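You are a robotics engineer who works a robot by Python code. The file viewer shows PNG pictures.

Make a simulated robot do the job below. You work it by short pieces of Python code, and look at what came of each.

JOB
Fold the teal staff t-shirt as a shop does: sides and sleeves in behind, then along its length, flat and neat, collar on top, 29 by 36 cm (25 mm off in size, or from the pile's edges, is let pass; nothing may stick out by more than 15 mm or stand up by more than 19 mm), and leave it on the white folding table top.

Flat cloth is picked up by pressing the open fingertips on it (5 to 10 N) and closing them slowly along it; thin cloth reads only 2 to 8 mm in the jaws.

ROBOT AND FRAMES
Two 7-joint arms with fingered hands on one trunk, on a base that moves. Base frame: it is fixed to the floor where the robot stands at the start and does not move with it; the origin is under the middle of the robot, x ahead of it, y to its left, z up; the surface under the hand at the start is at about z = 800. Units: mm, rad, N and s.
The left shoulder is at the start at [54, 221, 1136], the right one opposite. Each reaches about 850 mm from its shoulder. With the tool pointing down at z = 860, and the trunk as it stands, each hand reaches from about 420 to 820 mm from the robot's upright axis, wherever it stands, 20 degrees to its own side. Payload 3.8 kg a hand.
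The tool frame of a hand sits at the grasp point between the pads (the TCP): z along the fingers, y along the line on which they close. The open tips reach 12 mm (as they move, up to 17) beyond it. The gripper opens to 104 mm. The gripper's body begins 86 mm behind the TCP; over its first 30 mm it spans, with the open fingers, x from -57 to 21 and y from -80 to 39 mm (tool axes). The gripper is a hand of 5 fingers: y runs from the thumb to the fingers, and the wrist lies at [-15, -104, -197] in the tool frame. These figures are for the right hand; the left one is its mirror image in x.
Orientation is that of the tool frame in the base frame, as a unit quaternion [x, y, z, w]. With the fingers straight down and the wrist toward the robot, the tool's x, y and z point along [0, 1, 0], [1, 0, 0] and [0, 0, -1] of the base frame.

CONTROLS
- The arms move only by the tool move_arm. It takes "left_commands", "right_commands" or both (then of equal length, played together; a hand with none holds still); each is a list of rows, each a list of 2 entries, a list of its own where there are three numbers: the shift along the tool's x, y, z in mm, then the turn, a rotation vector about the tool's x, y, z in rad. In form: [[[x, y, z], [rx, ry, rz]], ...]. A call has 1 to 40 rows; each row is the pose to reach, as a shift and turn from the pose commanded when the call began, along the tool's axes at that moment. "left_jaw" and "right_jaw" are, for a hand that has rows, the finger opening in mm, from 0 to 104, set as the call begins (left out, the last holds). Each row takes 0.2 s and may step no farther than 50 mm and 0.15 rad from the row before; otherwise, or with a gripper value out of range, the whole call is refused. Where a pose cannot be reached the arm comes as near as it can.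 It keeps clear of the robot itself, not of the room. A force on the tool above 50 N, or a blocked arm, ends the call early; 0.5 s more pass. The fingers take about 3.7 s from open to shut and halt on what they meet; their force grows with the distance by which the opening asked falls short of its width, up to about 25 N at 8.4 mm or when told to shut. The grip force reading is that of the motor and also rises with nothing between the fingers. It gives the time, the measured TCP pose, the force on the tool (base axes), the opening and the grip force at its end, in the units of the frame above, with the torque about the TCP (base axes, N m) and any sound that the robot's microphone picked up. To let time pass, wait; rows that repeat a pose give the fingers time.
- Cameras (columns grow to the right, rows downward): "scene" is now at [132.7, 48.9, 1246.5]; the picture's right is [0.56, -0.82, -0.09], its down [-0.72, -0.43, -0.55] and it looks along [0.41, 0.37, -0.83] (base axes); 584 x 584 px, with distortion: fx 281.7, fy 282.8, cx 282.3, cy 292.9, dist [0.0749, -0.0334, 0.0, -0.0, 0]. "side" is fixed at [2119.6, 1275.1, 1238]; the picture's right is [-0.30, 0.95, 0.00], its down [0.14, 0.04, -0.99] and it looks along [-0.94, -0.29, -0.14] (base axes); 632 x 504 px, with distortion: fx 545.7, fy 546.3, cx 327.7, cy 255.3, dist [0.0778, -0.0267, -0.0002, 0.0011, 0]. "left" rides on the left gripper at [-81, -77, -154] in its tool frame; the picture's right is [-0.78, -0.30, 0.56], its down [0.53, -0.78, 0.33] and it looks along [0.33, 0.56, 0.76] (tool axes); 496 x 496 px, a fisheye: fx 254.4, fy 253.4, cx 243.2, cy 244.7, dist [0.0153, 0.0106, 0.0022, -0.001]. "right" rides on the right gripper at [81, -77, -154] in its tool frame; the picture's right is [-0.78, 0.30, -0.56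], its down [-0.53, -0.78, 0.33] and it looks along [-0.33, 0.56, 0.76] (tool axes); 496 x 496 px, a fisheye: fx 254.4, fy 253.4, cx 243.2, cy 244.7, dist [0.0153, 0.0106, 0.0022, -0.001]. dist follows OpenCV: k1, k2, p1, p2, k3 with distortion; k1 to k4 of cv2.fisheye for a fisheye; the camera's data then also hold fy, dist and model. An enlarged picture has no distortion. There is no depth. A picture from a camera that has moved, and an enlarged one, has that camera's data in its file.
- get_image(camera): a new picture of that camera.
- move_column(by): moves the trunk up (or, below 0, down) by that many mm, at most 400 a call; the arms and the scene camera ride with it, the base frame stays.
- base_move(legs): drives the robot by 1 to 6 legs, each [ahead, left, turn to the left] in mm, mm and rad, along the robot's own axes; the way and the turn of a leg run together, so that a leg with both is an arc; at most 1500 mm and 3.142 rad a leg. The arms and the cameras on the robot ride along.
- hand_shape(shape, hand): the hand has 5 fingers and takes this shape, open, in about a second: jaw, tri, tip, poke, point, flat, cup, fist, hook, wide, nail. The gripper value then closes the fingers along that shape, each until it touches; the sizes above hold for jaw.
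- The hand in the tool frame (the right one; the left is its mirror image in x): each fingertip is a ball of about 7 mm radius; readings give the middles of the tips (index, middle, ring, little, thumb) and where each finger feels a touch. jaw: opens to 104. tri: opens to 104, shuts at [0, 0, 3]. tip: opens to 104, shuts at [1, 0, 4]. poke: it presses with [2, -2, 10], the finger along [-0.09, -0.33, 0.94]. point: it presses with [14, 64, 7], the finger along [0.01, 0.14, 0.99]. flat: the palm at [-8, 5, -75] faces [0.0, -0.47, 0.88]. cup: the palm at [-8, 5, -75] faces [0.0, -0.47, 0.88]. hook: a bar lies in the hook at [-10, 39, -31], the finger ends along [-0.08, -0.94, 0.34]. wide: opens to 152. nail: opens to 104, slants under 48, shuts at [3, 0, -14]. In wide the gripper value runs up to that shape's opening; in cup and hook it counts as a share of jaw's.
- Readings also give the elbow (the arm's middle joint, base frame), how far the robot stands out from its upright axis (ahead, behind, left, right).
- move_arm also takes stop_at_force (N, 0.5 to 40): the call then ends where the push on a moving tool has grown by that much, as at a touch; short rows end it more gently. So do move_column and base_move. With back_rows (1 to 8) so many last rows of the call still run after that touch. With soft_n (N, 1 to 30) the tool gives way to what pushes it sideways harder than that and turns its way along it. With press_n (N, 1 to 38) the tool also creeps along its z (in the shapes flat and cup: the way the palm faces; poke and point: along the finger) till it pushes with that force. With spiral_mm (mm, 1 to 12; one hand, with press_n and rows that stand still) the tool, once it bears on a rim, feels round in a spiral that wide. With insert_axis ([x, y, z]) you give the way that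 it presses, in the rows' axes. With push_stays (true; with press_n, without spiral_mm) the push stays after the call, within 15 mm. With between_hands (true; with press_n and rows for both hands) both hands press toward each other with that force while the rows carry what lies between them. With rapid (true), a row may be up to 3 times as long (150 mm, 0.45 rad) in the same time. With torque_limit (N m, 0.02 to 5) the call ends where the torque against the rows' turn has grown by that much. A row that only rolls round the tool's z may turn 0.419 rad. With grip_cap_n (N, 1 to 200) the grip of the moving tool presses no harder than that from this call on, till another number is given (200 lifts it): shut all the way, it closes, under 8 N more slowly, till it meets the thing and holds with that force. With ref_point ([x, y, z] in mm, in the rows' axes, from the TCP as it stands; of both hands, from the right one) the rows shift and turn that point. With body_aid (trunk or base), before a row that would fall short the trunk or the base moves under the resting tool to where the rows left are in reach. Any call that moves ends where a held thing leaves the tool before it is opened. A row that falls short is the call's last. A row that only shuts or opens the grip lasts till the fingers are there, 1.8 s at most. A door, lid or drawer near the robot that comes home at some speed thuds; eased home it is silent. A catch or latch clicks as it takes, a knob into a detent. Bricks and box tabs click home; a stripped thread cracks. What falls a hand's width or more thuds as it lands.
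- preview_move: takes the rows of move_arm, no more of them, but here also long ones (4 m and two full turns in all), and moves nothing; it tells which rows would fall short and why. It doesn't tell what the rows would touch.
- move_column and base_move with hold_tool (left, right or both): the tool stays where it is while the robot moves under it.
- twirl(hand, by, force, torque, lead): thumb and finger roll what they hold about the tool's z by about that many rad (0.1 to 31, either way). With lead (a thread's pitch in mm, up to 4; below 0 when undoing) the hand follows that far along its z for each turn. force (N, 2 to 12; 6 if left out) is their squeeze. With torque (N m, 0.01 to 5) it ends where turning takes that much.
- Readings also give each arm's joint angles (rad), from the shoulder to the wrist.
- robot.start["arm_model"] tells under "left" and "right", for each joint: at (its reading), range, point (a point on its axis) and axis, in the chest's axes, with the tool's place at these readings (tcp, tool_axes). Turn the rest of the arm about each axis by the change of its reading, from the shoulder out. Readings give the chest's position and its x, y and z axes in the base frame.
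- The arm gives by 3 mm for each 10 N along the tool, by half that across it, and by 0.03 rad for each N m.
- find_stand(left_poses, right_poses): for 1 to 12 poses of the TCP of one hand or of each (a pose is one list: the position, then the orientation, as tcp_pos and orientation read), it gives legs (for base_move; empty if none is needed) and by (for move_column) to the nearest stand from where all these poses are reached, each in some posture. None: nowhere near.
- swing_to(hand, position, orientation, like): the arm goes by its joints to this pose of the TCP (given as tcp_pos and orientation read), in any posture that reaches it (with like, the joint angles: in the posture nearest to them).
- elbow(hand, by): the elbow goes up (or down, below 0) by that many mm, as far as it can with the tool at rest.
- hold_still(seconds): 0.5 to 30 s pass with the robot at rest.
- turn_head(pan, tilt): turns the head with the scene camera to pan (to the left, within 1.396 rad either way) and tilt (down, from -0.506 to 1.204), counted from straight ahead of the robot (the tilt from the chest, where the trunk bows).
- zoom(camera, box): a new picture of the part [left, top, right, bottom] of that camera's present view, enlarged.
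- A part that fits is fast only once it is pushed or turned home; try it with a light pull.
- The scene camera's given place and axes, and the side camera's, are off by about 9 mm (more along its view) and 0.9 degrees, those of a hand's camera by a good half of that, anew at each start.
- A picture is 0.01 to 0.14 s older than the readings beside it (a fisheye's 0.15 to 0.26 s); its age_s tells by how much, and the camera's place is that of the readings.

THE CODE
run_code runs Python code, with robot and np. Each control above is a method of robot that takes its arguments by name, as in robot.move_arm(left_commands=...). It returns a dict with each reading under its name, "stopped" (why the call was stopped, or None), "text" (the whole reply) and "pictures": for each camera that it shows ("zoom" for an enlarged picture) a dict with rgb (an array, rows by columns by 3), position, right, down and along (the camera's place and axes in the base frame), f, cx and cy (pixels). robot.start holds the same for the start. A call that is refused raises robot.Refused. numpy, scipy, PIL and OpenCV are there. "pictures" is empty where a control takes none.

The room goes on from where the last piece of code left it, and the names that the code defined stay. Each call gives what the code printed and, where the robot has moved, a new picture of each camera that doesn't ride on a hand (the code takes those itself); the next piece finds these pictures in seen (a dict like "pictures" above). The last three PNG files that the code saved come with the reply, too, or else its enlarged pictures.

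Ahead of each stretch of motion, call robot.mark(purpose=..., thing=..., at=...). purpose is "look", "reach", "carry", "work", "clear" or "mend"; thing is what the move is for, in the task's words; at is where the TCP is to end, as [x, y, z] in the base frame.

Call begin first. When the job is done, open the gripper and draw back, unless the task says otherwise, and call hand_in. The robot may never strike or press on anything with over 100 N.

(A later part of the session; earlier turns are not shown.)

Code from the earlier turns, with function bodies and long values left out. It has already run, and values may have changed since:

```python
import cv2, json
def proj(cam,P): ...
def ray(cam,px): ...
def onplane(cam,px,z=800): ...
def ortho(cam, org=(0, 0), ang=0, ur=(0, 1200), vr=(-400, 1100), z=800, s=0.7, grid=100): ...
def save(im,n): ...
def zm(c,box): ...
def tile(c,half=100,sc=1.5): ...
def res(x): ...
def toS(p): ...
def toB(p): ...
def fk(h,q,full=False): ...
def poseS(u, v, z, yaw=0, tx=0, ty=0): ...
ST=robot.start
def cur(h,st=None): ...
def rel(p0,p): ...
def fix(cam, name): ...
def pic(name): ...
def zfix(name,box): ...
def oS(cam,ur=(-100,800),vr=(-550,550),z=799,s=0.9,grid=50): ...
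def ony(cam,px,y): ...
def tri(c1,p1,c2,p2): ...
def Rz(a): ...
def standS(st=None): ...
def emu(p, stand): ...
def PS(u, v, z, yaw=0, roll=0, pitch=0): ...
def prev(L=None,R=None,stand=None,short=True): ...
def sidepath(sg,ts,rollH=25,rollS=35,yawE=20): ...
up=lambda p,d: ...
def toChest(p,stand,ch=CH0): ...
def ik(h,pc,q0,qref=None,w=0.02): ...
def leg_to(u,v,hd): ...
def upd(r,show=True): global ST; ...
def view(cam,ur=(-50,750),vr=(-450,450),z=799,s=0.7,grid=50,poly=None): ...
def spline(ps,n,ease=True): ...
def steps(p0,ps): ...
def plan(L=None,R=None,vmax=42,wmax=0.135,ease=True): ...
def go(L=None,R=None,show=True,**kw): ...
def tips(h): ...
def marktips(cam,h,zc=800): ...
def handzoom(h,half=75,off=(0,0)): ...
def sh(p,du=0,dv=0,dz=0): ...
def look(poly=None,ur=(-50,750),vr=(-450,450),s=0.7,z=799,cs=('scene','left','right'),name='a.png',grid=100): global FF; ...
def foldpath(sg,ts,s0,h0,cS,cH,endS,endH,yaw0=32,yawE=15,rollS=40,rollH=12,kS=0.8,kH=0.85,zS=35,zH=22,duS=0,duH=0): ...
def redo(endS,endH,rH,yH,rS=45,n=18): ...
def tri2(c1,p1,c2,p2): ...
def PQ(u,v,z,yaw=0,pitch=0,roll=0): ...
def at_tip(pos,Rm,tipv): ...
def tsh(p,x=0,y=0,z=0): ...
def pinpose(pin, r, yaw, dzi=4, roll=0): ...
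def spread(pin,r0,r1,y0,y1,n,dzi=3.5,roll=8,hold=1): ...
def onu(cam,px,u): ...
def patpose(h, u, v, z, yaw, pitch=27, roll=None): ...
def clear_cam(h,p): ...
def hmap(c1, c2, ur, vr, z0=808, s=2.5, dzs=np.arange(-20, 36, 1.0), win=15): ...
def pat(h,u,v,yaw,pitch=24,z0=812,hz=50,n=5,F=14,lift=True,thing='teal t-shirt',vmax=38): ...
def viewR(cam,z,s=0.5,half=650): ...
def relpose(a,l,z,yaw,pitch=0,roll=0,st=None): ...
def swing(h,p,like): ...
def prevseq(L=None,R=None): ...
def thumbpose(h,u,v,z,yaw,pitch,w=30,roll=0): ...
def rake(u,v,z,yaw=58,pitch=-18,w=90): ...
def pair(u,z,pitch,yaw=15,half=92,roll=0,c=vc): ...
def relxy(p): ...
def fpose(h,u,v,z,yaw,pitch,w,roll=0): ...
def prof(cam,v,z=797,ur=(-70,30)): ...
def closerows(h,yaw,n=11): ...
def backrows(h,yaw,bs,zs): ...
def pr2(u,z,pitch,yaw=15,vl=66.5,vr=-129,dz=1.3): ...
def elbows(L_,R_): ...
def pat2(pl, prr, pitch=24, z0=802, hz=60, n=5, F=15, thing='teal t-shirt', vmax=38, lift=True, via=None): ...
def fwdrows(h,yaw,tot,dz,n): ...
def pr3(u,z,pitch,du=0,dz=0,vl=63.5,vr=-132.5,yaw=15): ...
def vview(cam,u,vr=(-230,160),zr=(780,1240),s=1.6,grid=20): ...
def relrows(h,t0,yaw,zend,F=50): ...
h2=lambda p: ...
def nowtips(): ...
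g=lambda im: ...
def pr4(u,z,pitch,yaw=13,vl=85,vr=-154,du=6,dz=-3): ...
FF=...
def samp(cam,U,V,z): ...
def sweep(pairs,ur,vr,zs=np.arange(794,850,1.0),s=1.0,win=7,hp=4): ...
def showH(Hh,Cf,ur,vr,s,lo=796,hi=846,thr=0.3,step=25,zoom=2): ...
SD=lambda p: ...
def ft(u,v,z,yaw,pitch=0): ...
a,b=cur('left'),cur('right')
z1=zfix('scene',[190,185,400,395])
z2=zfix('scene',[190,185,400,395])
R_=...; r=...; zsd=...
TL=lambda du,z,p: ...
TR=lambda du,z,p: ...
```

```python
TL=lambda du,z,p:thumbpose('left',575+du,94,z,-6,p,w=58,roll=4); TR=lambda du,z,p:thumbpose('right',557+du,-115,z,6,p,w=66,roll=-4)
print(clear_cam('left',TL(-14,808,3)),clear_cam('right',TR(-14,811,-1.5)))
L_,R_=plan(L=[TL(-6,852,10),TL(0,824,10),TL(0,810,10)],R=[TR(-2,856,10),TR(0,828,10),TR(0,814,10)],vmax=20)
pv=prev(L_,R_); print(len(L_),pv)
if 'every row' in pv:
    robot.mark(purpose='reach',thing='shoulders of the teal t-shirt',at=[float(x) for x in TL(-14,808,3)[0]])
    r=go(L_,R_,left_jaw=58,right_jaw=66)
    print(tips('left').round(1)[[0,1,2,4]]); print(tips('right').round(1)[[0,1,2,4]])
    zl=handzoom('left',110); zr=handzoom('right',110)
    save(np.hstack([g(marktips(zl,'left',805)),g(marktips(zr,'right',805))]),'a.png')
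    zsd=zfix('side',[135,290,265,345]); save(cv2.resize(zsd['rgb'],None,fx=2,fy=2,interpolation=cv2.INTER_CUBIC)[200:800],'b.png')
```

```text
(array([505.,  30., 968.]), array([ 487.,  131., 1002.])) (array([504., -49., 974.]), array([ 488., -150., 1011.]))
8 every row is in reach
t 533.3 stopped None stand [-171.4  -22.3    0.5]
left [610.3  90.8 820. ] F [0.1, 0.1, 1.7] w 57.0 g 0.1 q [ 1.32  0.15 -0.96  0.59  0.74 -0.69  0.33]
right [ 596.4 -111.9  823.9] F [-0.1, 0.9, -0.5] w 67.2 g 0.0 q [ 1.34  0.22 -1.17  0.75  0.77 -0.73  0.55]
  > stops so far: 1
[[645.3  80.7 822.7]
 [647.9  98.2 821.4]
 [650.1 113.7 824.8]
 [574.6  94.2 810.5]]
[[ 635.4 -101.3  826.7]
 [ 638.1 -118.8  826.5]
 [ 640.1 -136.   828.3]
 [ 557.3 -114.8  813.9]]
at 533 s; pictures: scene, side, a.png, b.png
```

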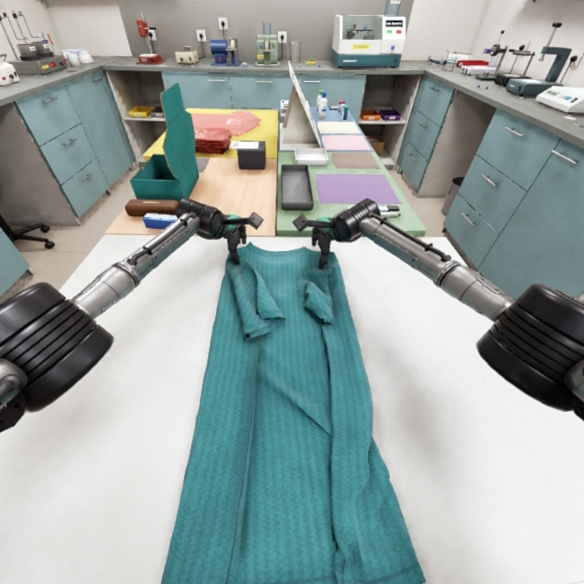

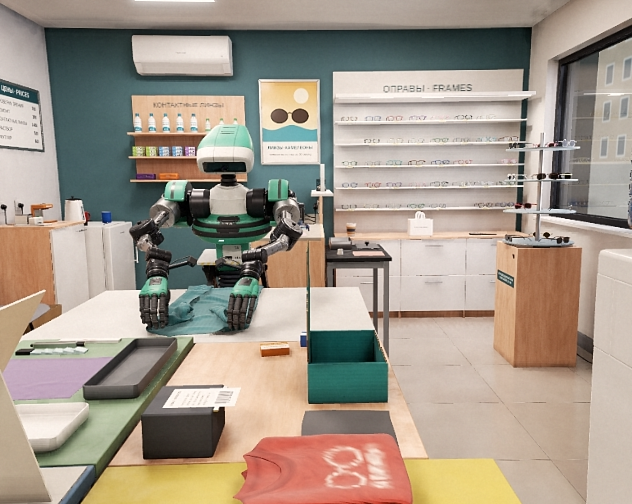

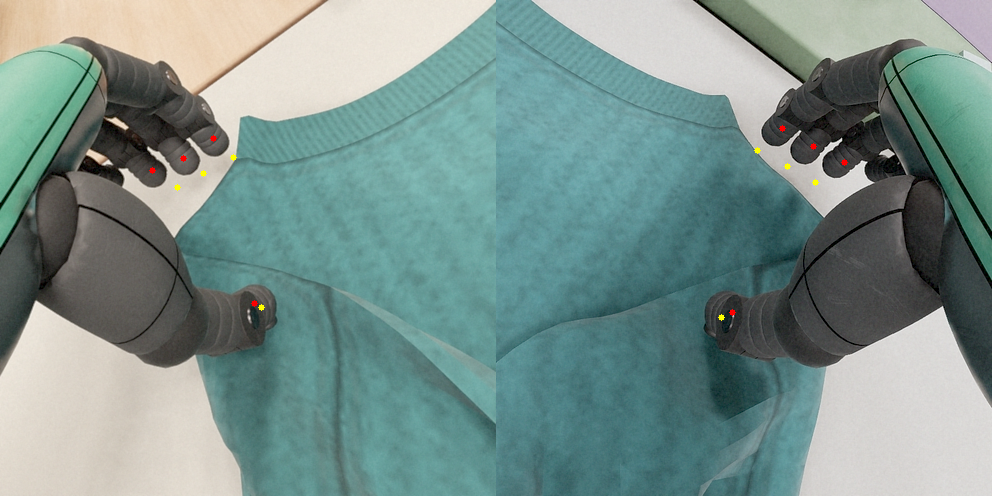

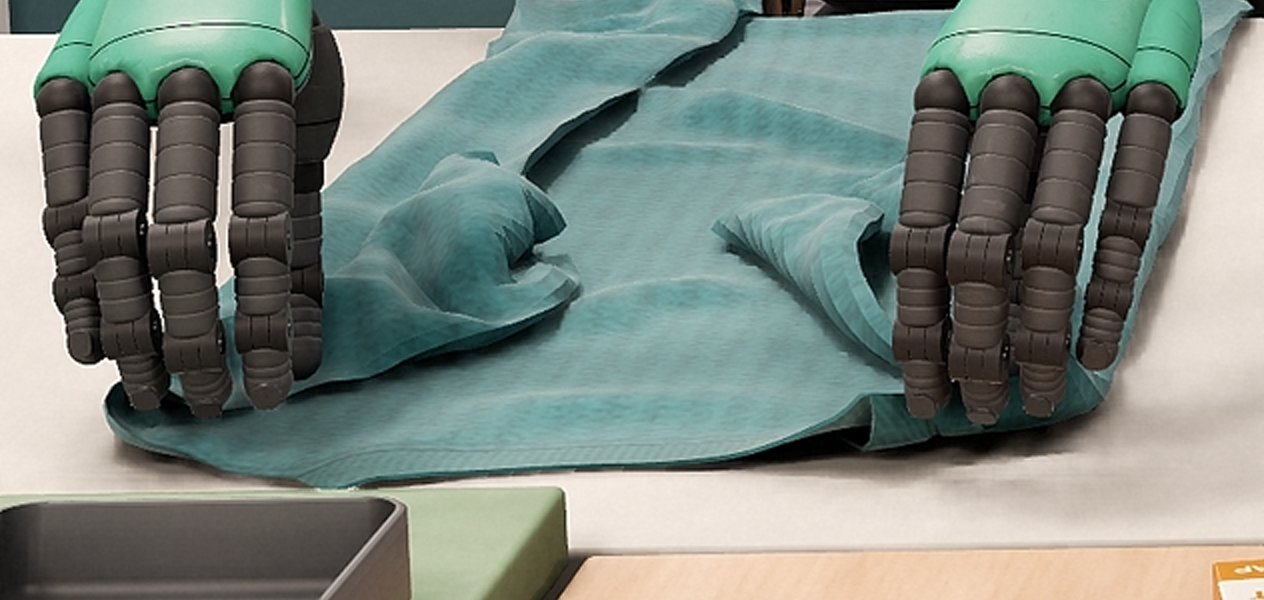

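```python
ts=[0.05,0.2,0.42,0.65,0.85,1,1]
L_=[thumbpose('left',575-15*t,94,808.3,-6,10-7.5*t**1.5,w=57+6*min(1,(i+1)/2),roll=4) for i,t in enumerate(ts)]
R_=[thumbpose('right',557-18*t,-115,810.5,6,10-11*t**1.5,w=67+7*min(1,(i+1)/2),roll=-4) for i,t in enumerate(ts)]
pv=prev(L_,R_); print(pv)
if 'every row' in pv:
    r=go(L_,R_,left_jaw=63,right_jaw=74)
    print(tips('left').round(1)[[0,1,2,4]]); print(tips('right').round(1)[[0,1,2,4]])
    zl=handzoom('left',110); zr=handzoom('right',110)
    save(np.hstack([g(marktips(zl,'left',802)),g(marktips(zr,'right',802))]),'a.png')
    zsd=zfix('side',[135,290,265,345]); save(cv2.resize(zsd['rgb'],None,fx=2,fy=2,interpolation=cv2.INTER_CUBIC)[200:800],'b.png')
```

```text
every row is in reach
t 535.2 stopped None stand [-171.4  -22.3    0.5]
left [599.4  89.1 815. ] F [1.3, 0.6, 6.0] w 68.6 g 0.0 q [ 1.42  0.01 -0.92  0.3   0.84 -0.76  0.15]
right [ 583.3 -110.5  813. ] F [0.2, 1.1, 0.2] w 74.5 g 0.1 q [ 1.42  0.06 -1.12  0.45  0.93 -0.85  0.31]
  > stops so far: 1
[[637.4  77.8 812.9]
 [638.6  95.  811.9]
 [641.4 112.8 814.1]
 [558.8  93.2 809.5]]
[[ 626.5  -99.3  809.2]
 [ 628.  -116.7  807.9]
 [ 630.9 -133.7  810.5]
 [ 537.9 -114.7  810.1]]
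at 535 s; pictures: scene, side, a.png, b.png
```

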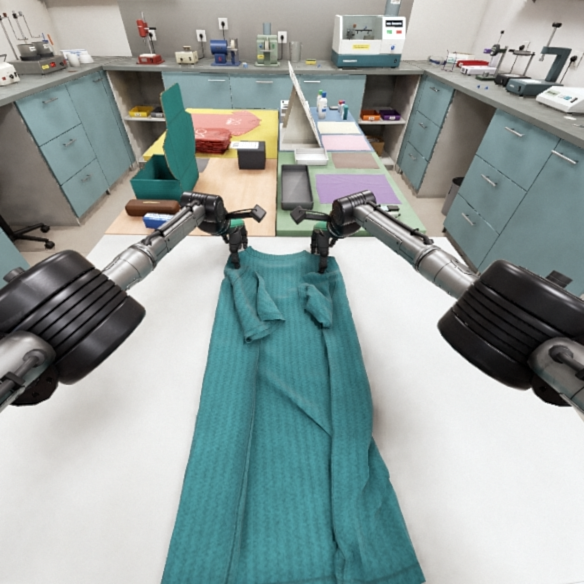

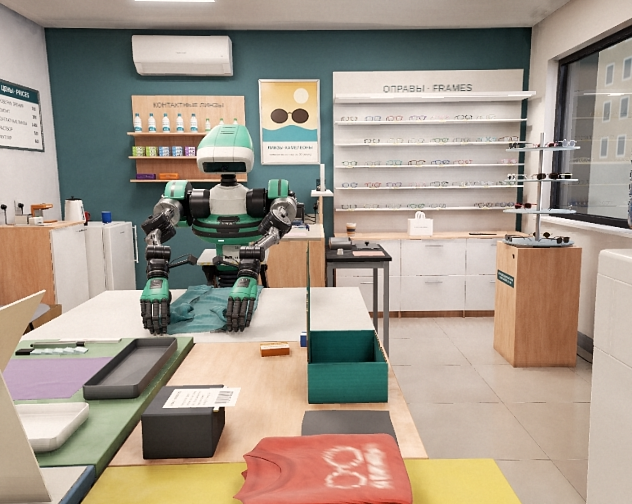

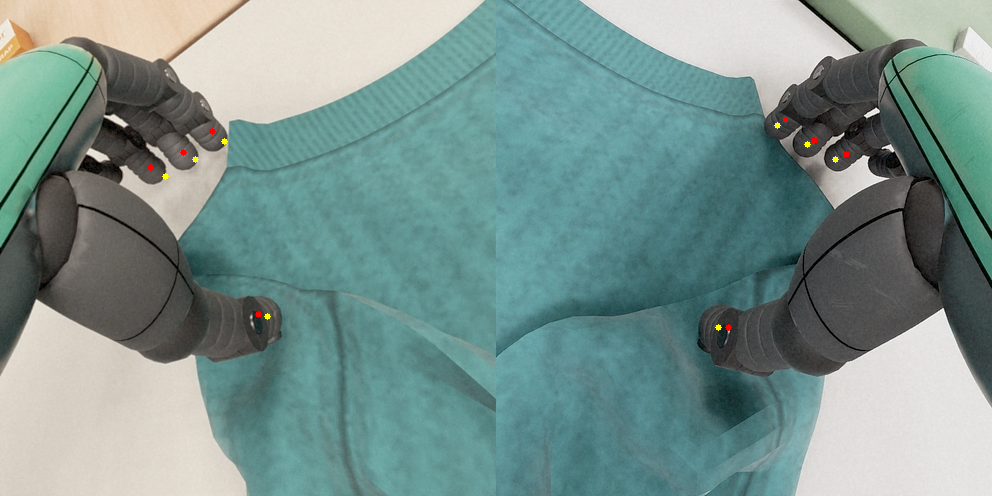

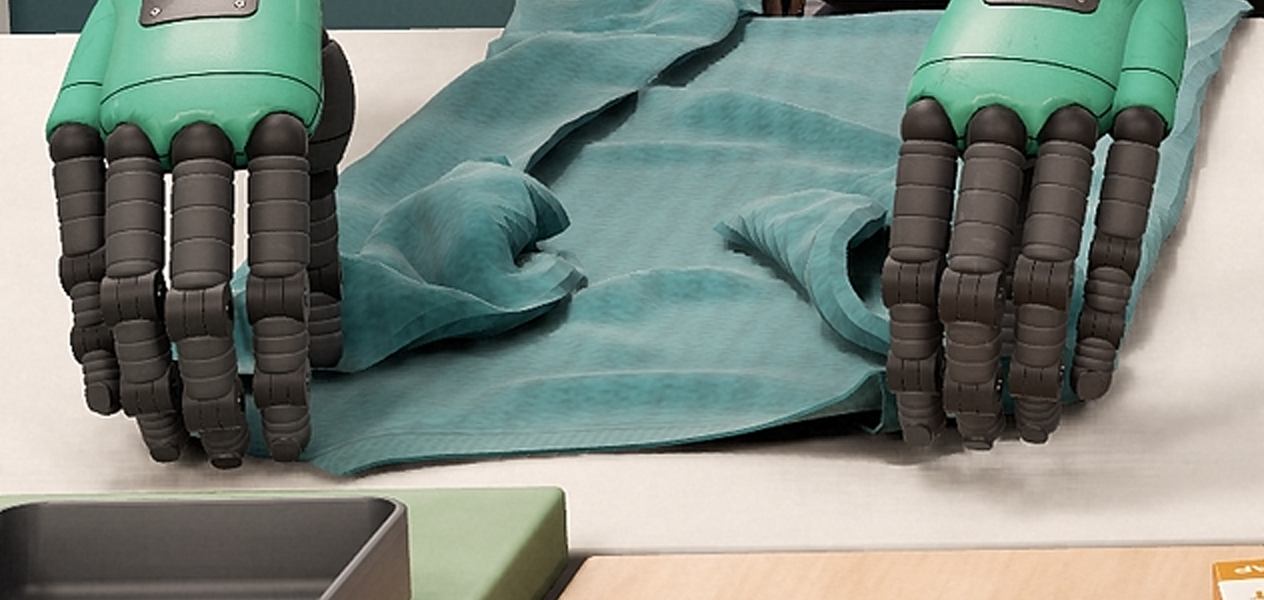

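```python
pl=thumbpose('left',557.5,93.5,809.3,-6,0.8,w=68.6,roll=4); b=cur('right')
r=go([pl]*3,[up(b,-0.7),up(b,-1.2),up(b,-1.2)],press_n=4.5)
print(tips('left').round(1)[[0,1,2,4]]); print(tips('right').round(1)[[0,1,2,4]])
n=16
L_=backrows('left',-6,[min(32,1.5+2.7*i) for i in range(n)],[0]*n); R_=backrows('right',6,[min(35,1.5+2.7*i) for i in range(n)],[0]*n)
r=go(L_,R_,left_jaw=0,right_jaw=0,press_n=4.5)
print(tips('left').round(1)[[0,1,2,4]]); print(tips('right').round(1)[[0,1,2,4]])
zl=handzoom('left',100); zr=handzoom('right',100)
save(np.hstack([g(zl['rgb']),g(zr['rgb'])]),'a.png')
zsd=zfix('side',[135,290,265,345]); save(cv2.resize(zsd['rgb'],None,fx=2,fy=2,interpolation=cv2.INTER_CUBIC)[200:800],'b.png')
```

```text
t 536.0 stopped None stand [-171.4  -22.3    0.5]
left [597.5  89.2 813.8] F [0.6, 0.5, 6.0] w 61.6 g 0.0 q [ 1.44 -0.02 -0.9   0.23  0.85 -0.76  0.12]
right [ 582.5 -110.2  812.8] F [-0.5, 0.8, 3.6] w 76.3 g 9.9 q [ 1.42  0.06 -1.11  0.44  0.94 -0.84  0.3 ]
  > left hand out of reach, approached as far as the arm can: row 1 (row 1: the arm is stretched; short by 2.0 mm and 0.017 rad)
  > right_touch: [-, [-15.3, 44.3, 12.0], -, -, -]
  > stops so far: 1
[[635.5  77.9 811.2]
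 [636.7  95.1 810.2]
 [639.6 112.9 812.4]
 [558.5  92.6 810.7]]
[[ 624.   -99.8  808.8]
 [ 627.3 -116.3  807.7]
 [ 627.7 -133.8  811. ]
 [ 538.6 -114.8  809.1]]
t 536.9 stopped None stand [-171.4  -22.4    0.5]
left [594.8  88.8 813.9] F [-1.3, 0.3, 5.5] w 46.9 g 0.0 q [ 1.4   0.04 -0.92  0.36  0.82 -0.8   0.19]
right [ 578.8 -110.3  810.7] F [-0.2, 1.0, 1.7] w 24.5 g 25.1 q [ 1.4   0.1  -1.13  0.53  0.91 -0.86  0.35]
  > left hand out of reach, approached as far as the arm can: row 2 (row 2: joint 4 at its end (1 is at the shoulder); short by 1.0 mm and 0.0 rad)
  > stops so far: 1
[[622.7  79.3 811.4]
 [624.2  97.2 810.4]
 [626.2 113.8 812.3]
 [560.8  92.1 810. ]]
[[ 592.7 -103.6  808.9]
 [ 596.8 -119.5  807.4]
 [ 599.5 -135.7  808.5]
 [ 576.8 -108.9  813.4]]
at 540 s; pictures: scene, side, a.png, b.png
```

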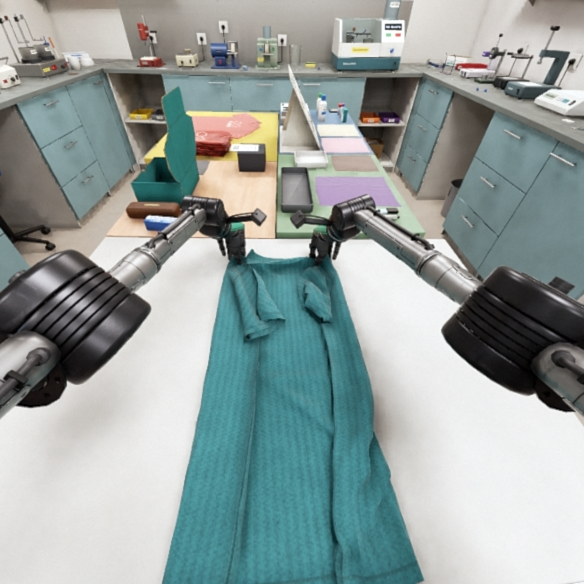

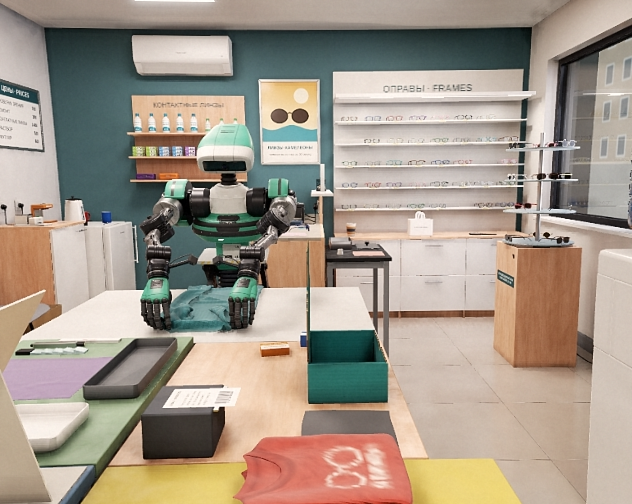

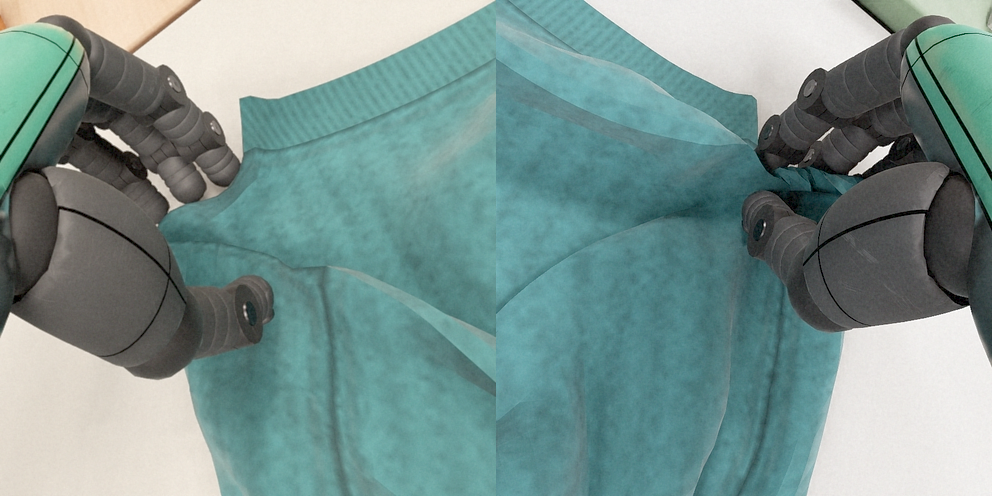

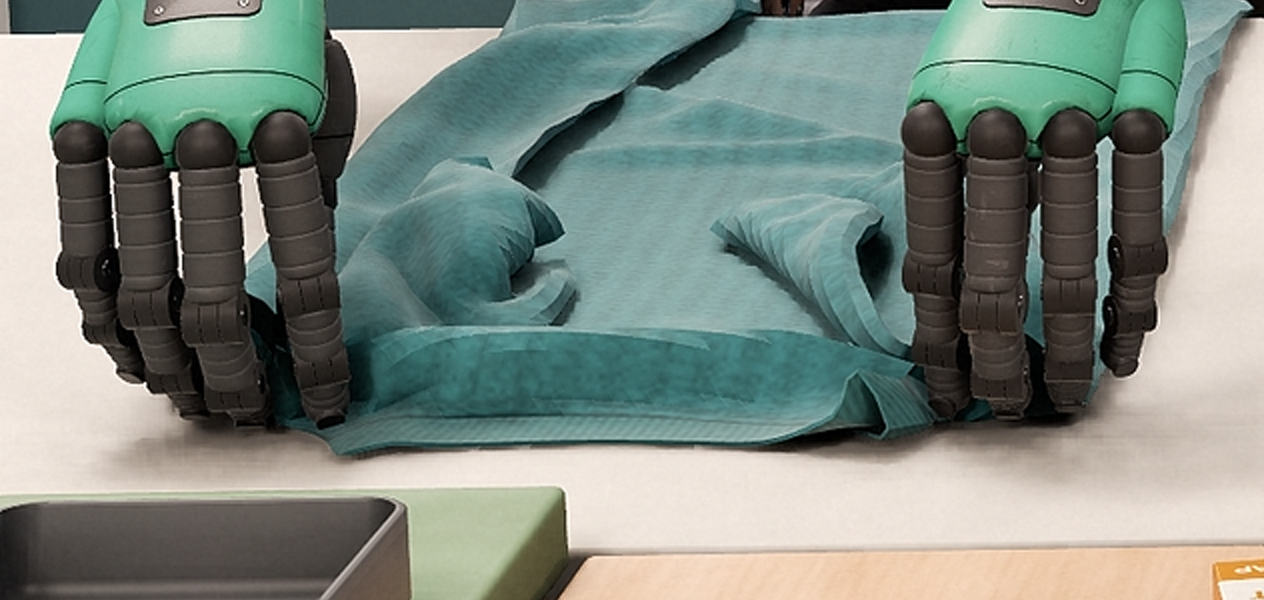

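```python
print(ST['text'][:1500])
print({k:v[[0,1,2,4]].round() for k,v in nowtips().items()})
zl=handzoom('left',70); zr=handzoom('right',70)
save(np.hstack([g(zl['rgb']),g(zr['rgb'])]),'a.png')
```

```text
time: 536.9
left_tcp_pos: [734.8, 551.9, 813.9]
left_orientation: [0.624, 0.78, -0.01, 0.035]
left_force: [-1.3, 0.3, 5.5]
left_moment: [-0.09, 0.21, -0.04]
left_gripper_width: 46.9
left_finger_force: 0.0
left_shape: jaw
left_fingertips: [[-6.3, 28.6, 3.7], [11.7, 28.2, 3.5], [28.3, 28.5, 0.5], [43.6, 31.4, -12.6], [-0.1, -34.3, 3.0]]
left_joint angles: [1.403, 0.035, -0.923, 0.363, 0.824, -0.799, 0.188]
left_elbow: [300.0, 508.1, 1057.0]
left hand out of reach, approached as far as the arm can: row 2 (row 2: joint 4 at its end (1 is at the shoulder); short by 1.0 mm and 0.0 rad)
right_tcp_pos: [783.9, 358.3, 810.7]
right_orientation: [0.538, 0.842, 0.012, -0.031]
right_force: [-0.2, 1.0, 1.7]
right_moment: [-0.03, -0.04, -0.03]
right_gripper_width: 24.5
right_finger_force: 25.1
right_shape: jaw
right_fingertips: [[5.1, 14.6, 1.9], [-11.2, 17.0, 2.4], [-27.5, 17.9, 0.2], [-43.5, 20.9, -11.9], [1.8, -1.9, -2.6]]
right_joint angles: [1.398, 0.101, -1.126, 0.527, 0.913, -0.86, 0.353]
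right_elbow: [439.0, 99.0, 1051.0]
left joints allow a turn about the tool's z of: [0.175, 0.0]
right joints allow a turn about the tool's z of: [0.349, -0.175]
trunk travel left (down, up): [-213.0, 244.0]
robot x, y, heading: [45.5, 199.2, 0.337]
stands out: [830.0, 360.0, 340.0, 360.0]
chest position: [61.9, 205.9, 1139.3]
chest axes: [[0.9342, 0.3211, -0.1551], [-0.3251, 0.9457, 0.0001], [0.1467, 0.0503, 0.9879]]
head pan, tilt: [0.0, 0.6]
stops so far: 1
{'left': array([[596.,  83., 808.],
       [599., 100., 807.],
       [596., 117., 809.],
       [582.,  90., 808.]]), 'right': array([[ 591.,  -97.,  805.],
       [ 589., -120.,  806.],
       [ 586., -138.,  806.],
       [ 577., -106.,  811.]])}
at 540 s; pictures: scene, side, a.png
```

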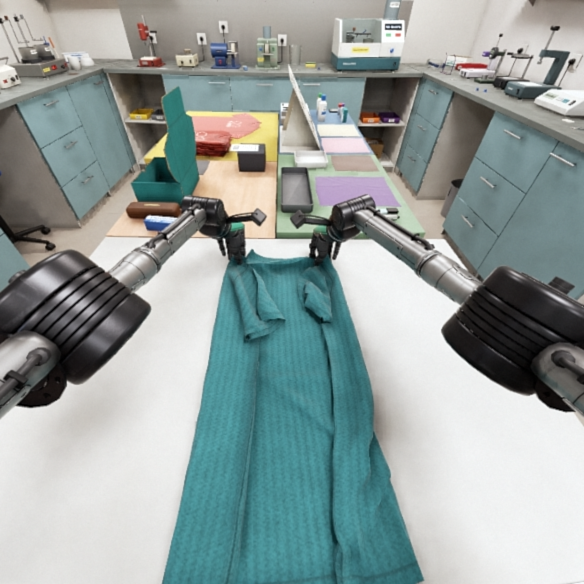

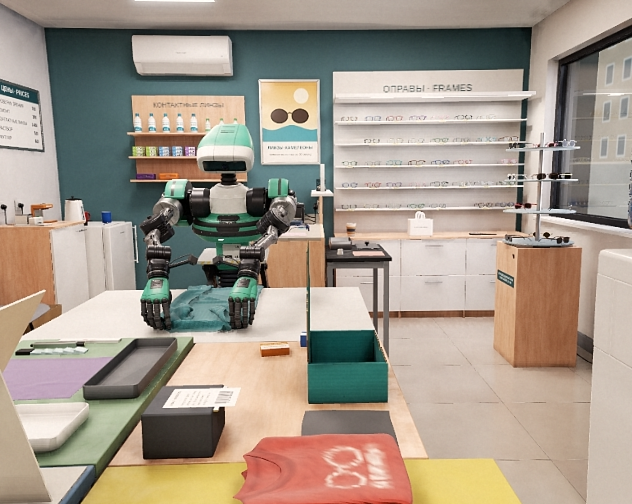

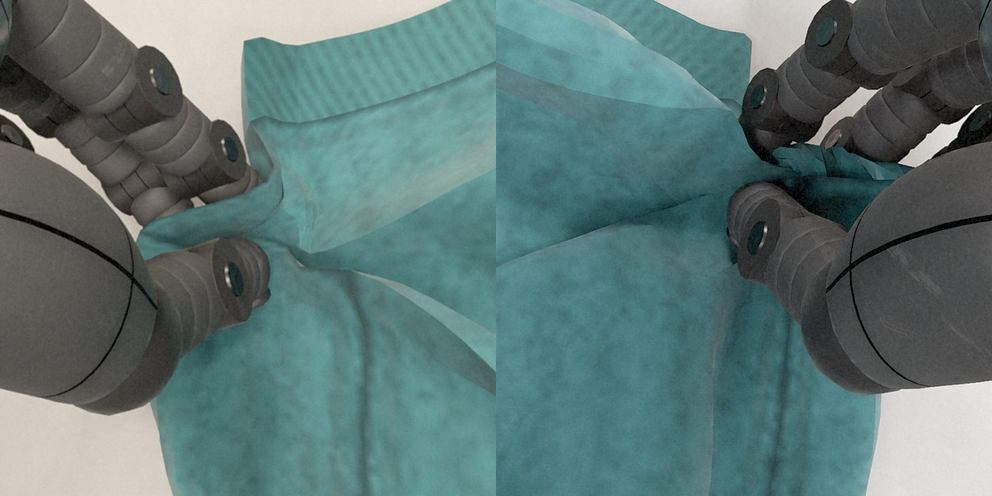

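```python
r=upd(robot.hold_still(seconds=0.5)) if False else None
a,b=cur('left'),cur('right')
L_=[sh(a,-2,0,3),sh(a,-5,0,10),sh(a,-11,0,22),sh(a,-19,0,38),sh(a,-29,0,55),sh(a,-40,0,70)]
R_=[sh(b,-1,0,3),sh(b,-3,0,11),sh(b,-8,0,24),sh(b,-15,0,41),sh(b,-24,0,59),sh(b,-34,0,75)]
robot.mark(purpose='work',thing='teal t-shirt (fold the collar half over the hem half)',at=[float(x) for x in toB([20,85,825])])
r=go(L_,R_,left_jaw=0,right_jaw=0)
print(tips('left').round(1)[[0,1,2,4]]); print(tips('right').round(1)[[0,1,2,4]])
save(np.hstack([g(pic('left')['rgb']),g(pic('right')['rgb'])]),'a.png')
zsd=zfix('side',[135,270,265,345]); save(cv2.resize(zsd['rgb'],None,fx=2,fy=2,interpolation=cv2.INTER_CUBIC)[150:850],'b.png')
zsc=zfix('scene',[110,200,470,560])
save(view(zsc,(-40,700),(-250,170),806,1.2,20),'c.png')
```

```text
t 541.4 stopped None stand [-171.4  -22.4    0.5]
left [553.7  89.7 881. ] F [0.0, 0.0, -0.4] w 0.0 g 25.4 q [ 1.25  0.29 -0.83  1.03  0.66 -1.13  0.44]
right [ 545.3 -111.   885. ] F [-0.5, 0.6, -1.2] w 2.8 g 24.4 q [ 1.39  0.32 -1.11  1.02  0.85 -1.1   0.56]
  > stops so far: 1
[[555.2  84.1 877. ]
 [557.1  98.2 876.3]
 [556.4 117.3 878.2]
 [540.1  90.4 877.9]]
[[ 553.5  -96.   880.5]
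 [ 553.4 -120.7  880.2]
 [ 551.5 -138.8  881.9]
 [ 544.  -107.3  887. ]]
at 542 s; pictures: scene, side, a.png, b.png, c.png
```

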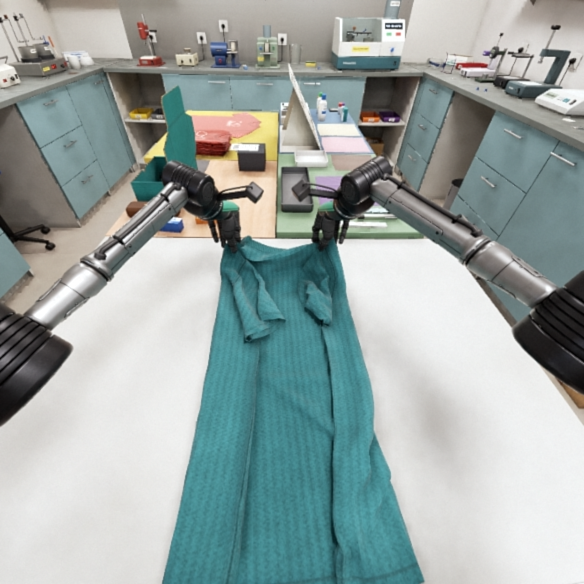

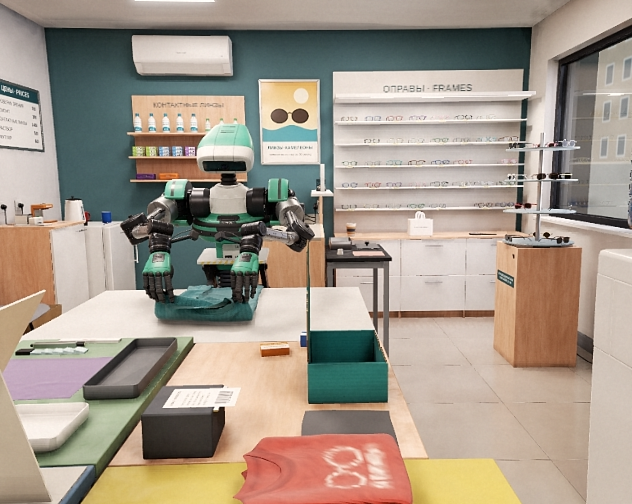

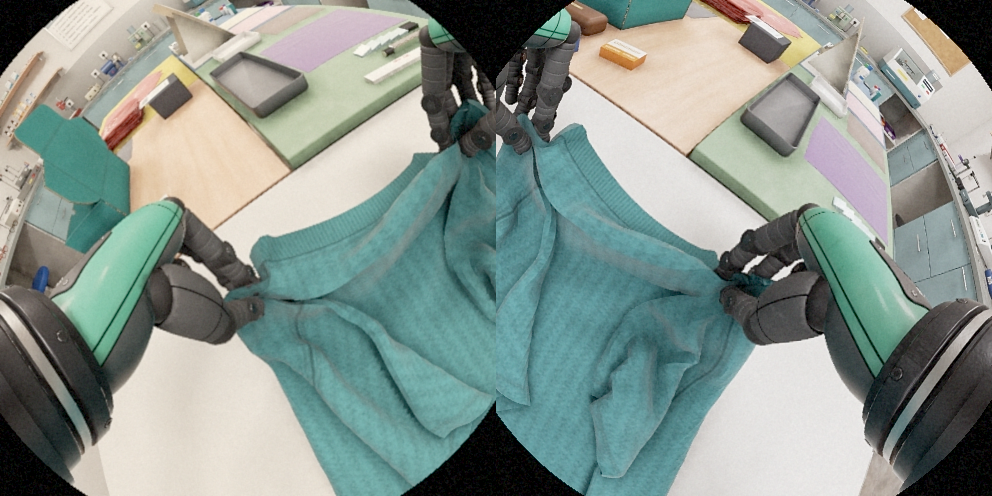

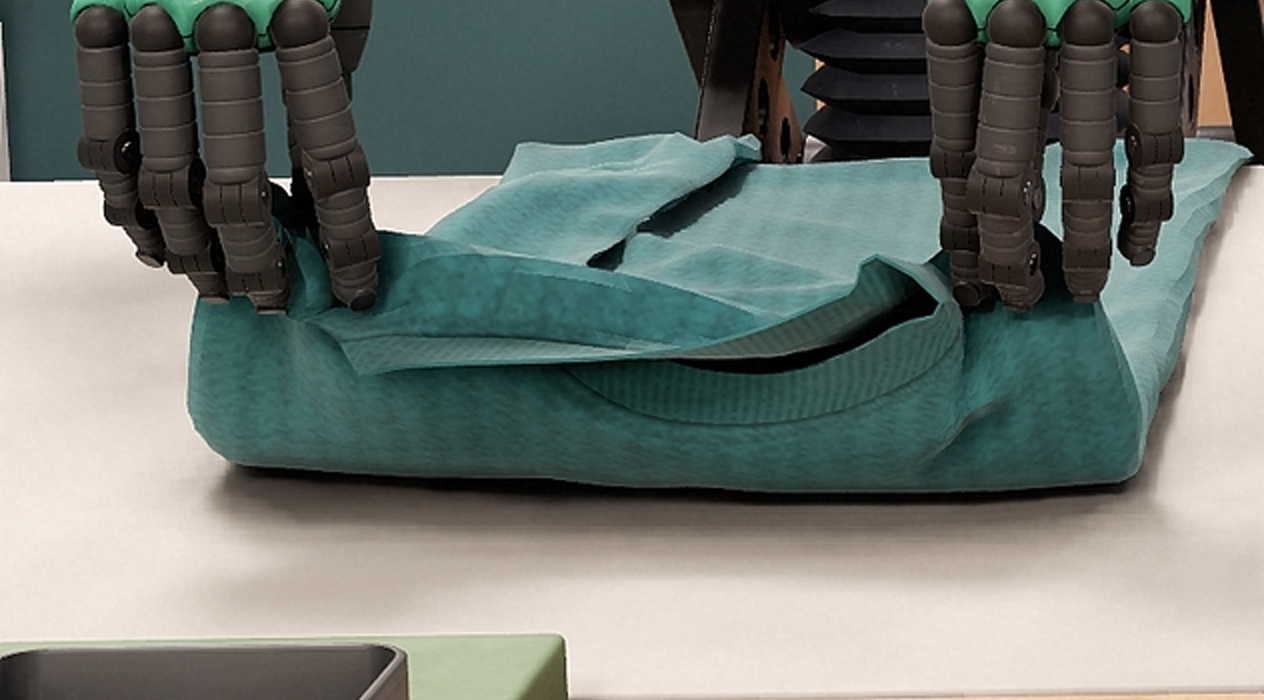

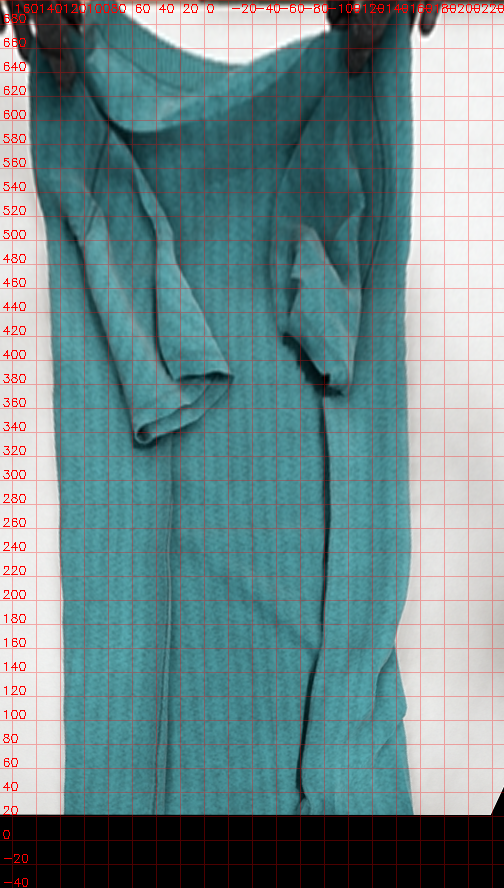

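```python
print(standS())
print(ST.keys() if hasattr(ST,'keys') else type(ST))
```

```text
[-171.42  -22.41    0.01]
dict_keys(['stopped', 'text', 'time', 'left_tcp_pos', 'left_orientation', 'left_force', 'left_moment', 'left_gripper_width', 'left_finger_force', 'left_shape', 'left_fingertips', 'left_joint angles', 'left_elbow', 'right_tcp_pos', 'right_orientation', 'right_force', 'right_moment', 'right_gripper_width', 'right_finger_force', 'right_shape', 'right_fingertips', 'right_joint angles', 'right_elbow', 'trunk travel left (down, up)', 'robot x, y, heading', 'stands out', 'chest position', 'chest axes', 'head pan, tilt', 'pictures', 'arm_model', "left joints allow a turn about the tool's z of", "right joints allow a turn about the tool's z of", 'left_mean force', 'right_mean force', 'stopped in row 5 (left hand)', 'stopped in row 3 (left hand)', 'cut short', 'the right forearm leant on something, up to 29 N', 'stops so far', 'stopped in row 20 (right hand)', 'right_touch', 'left_touch', 'left hand out of reach, approached as far as the arm can'])
at 542 s; pictures: none, as the robot has not moved
```

```python
look(ur=(-80,750),vr=(-300,260),s=0.9,grid=50)
sdp=zfix('side',[150,190,400,400]) if False else None
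S_=pic('scene'); D_=pic('side')
save(np.hstack([cv2.resize(S_['rgb'],(800,800)),cv2.resize(D_['rgb'],(1003,800))]),'b.png')
save(np.hstack([cv2.resize(FF['left']['rgb'],(800,800)),cv2.resize(FF['right']['rgb'],(800,800))]),'c.png')
print(nowtips())
print(ST['chest position'],ST['trunk travel left (down, up)'])
```

```text
{'left': array([[556.13,  83.11, 877.  ],
       [556.86,  97.65, 876.  ],
       [556.05, 116.94, 878.  ],
       [560.59, 133.36, 890.  ],
       [541.63,  90.16, 878.  ]]), 'right': array([[ 554.23,  -95.87,  880.  ],
       [ 554.38, -120.22,  880.  ],
       [ 550.46, -137.9 ,  882.  ],
       [ 554.46, -154.06,  894.  ],
       [ 544.03, -107.18,  886.  ]])}
[61.4, 206.2, 1142.8] [-216.0, 241.0]
at 542 s; pictures: scene, side, a.png, b.png, c.png
```

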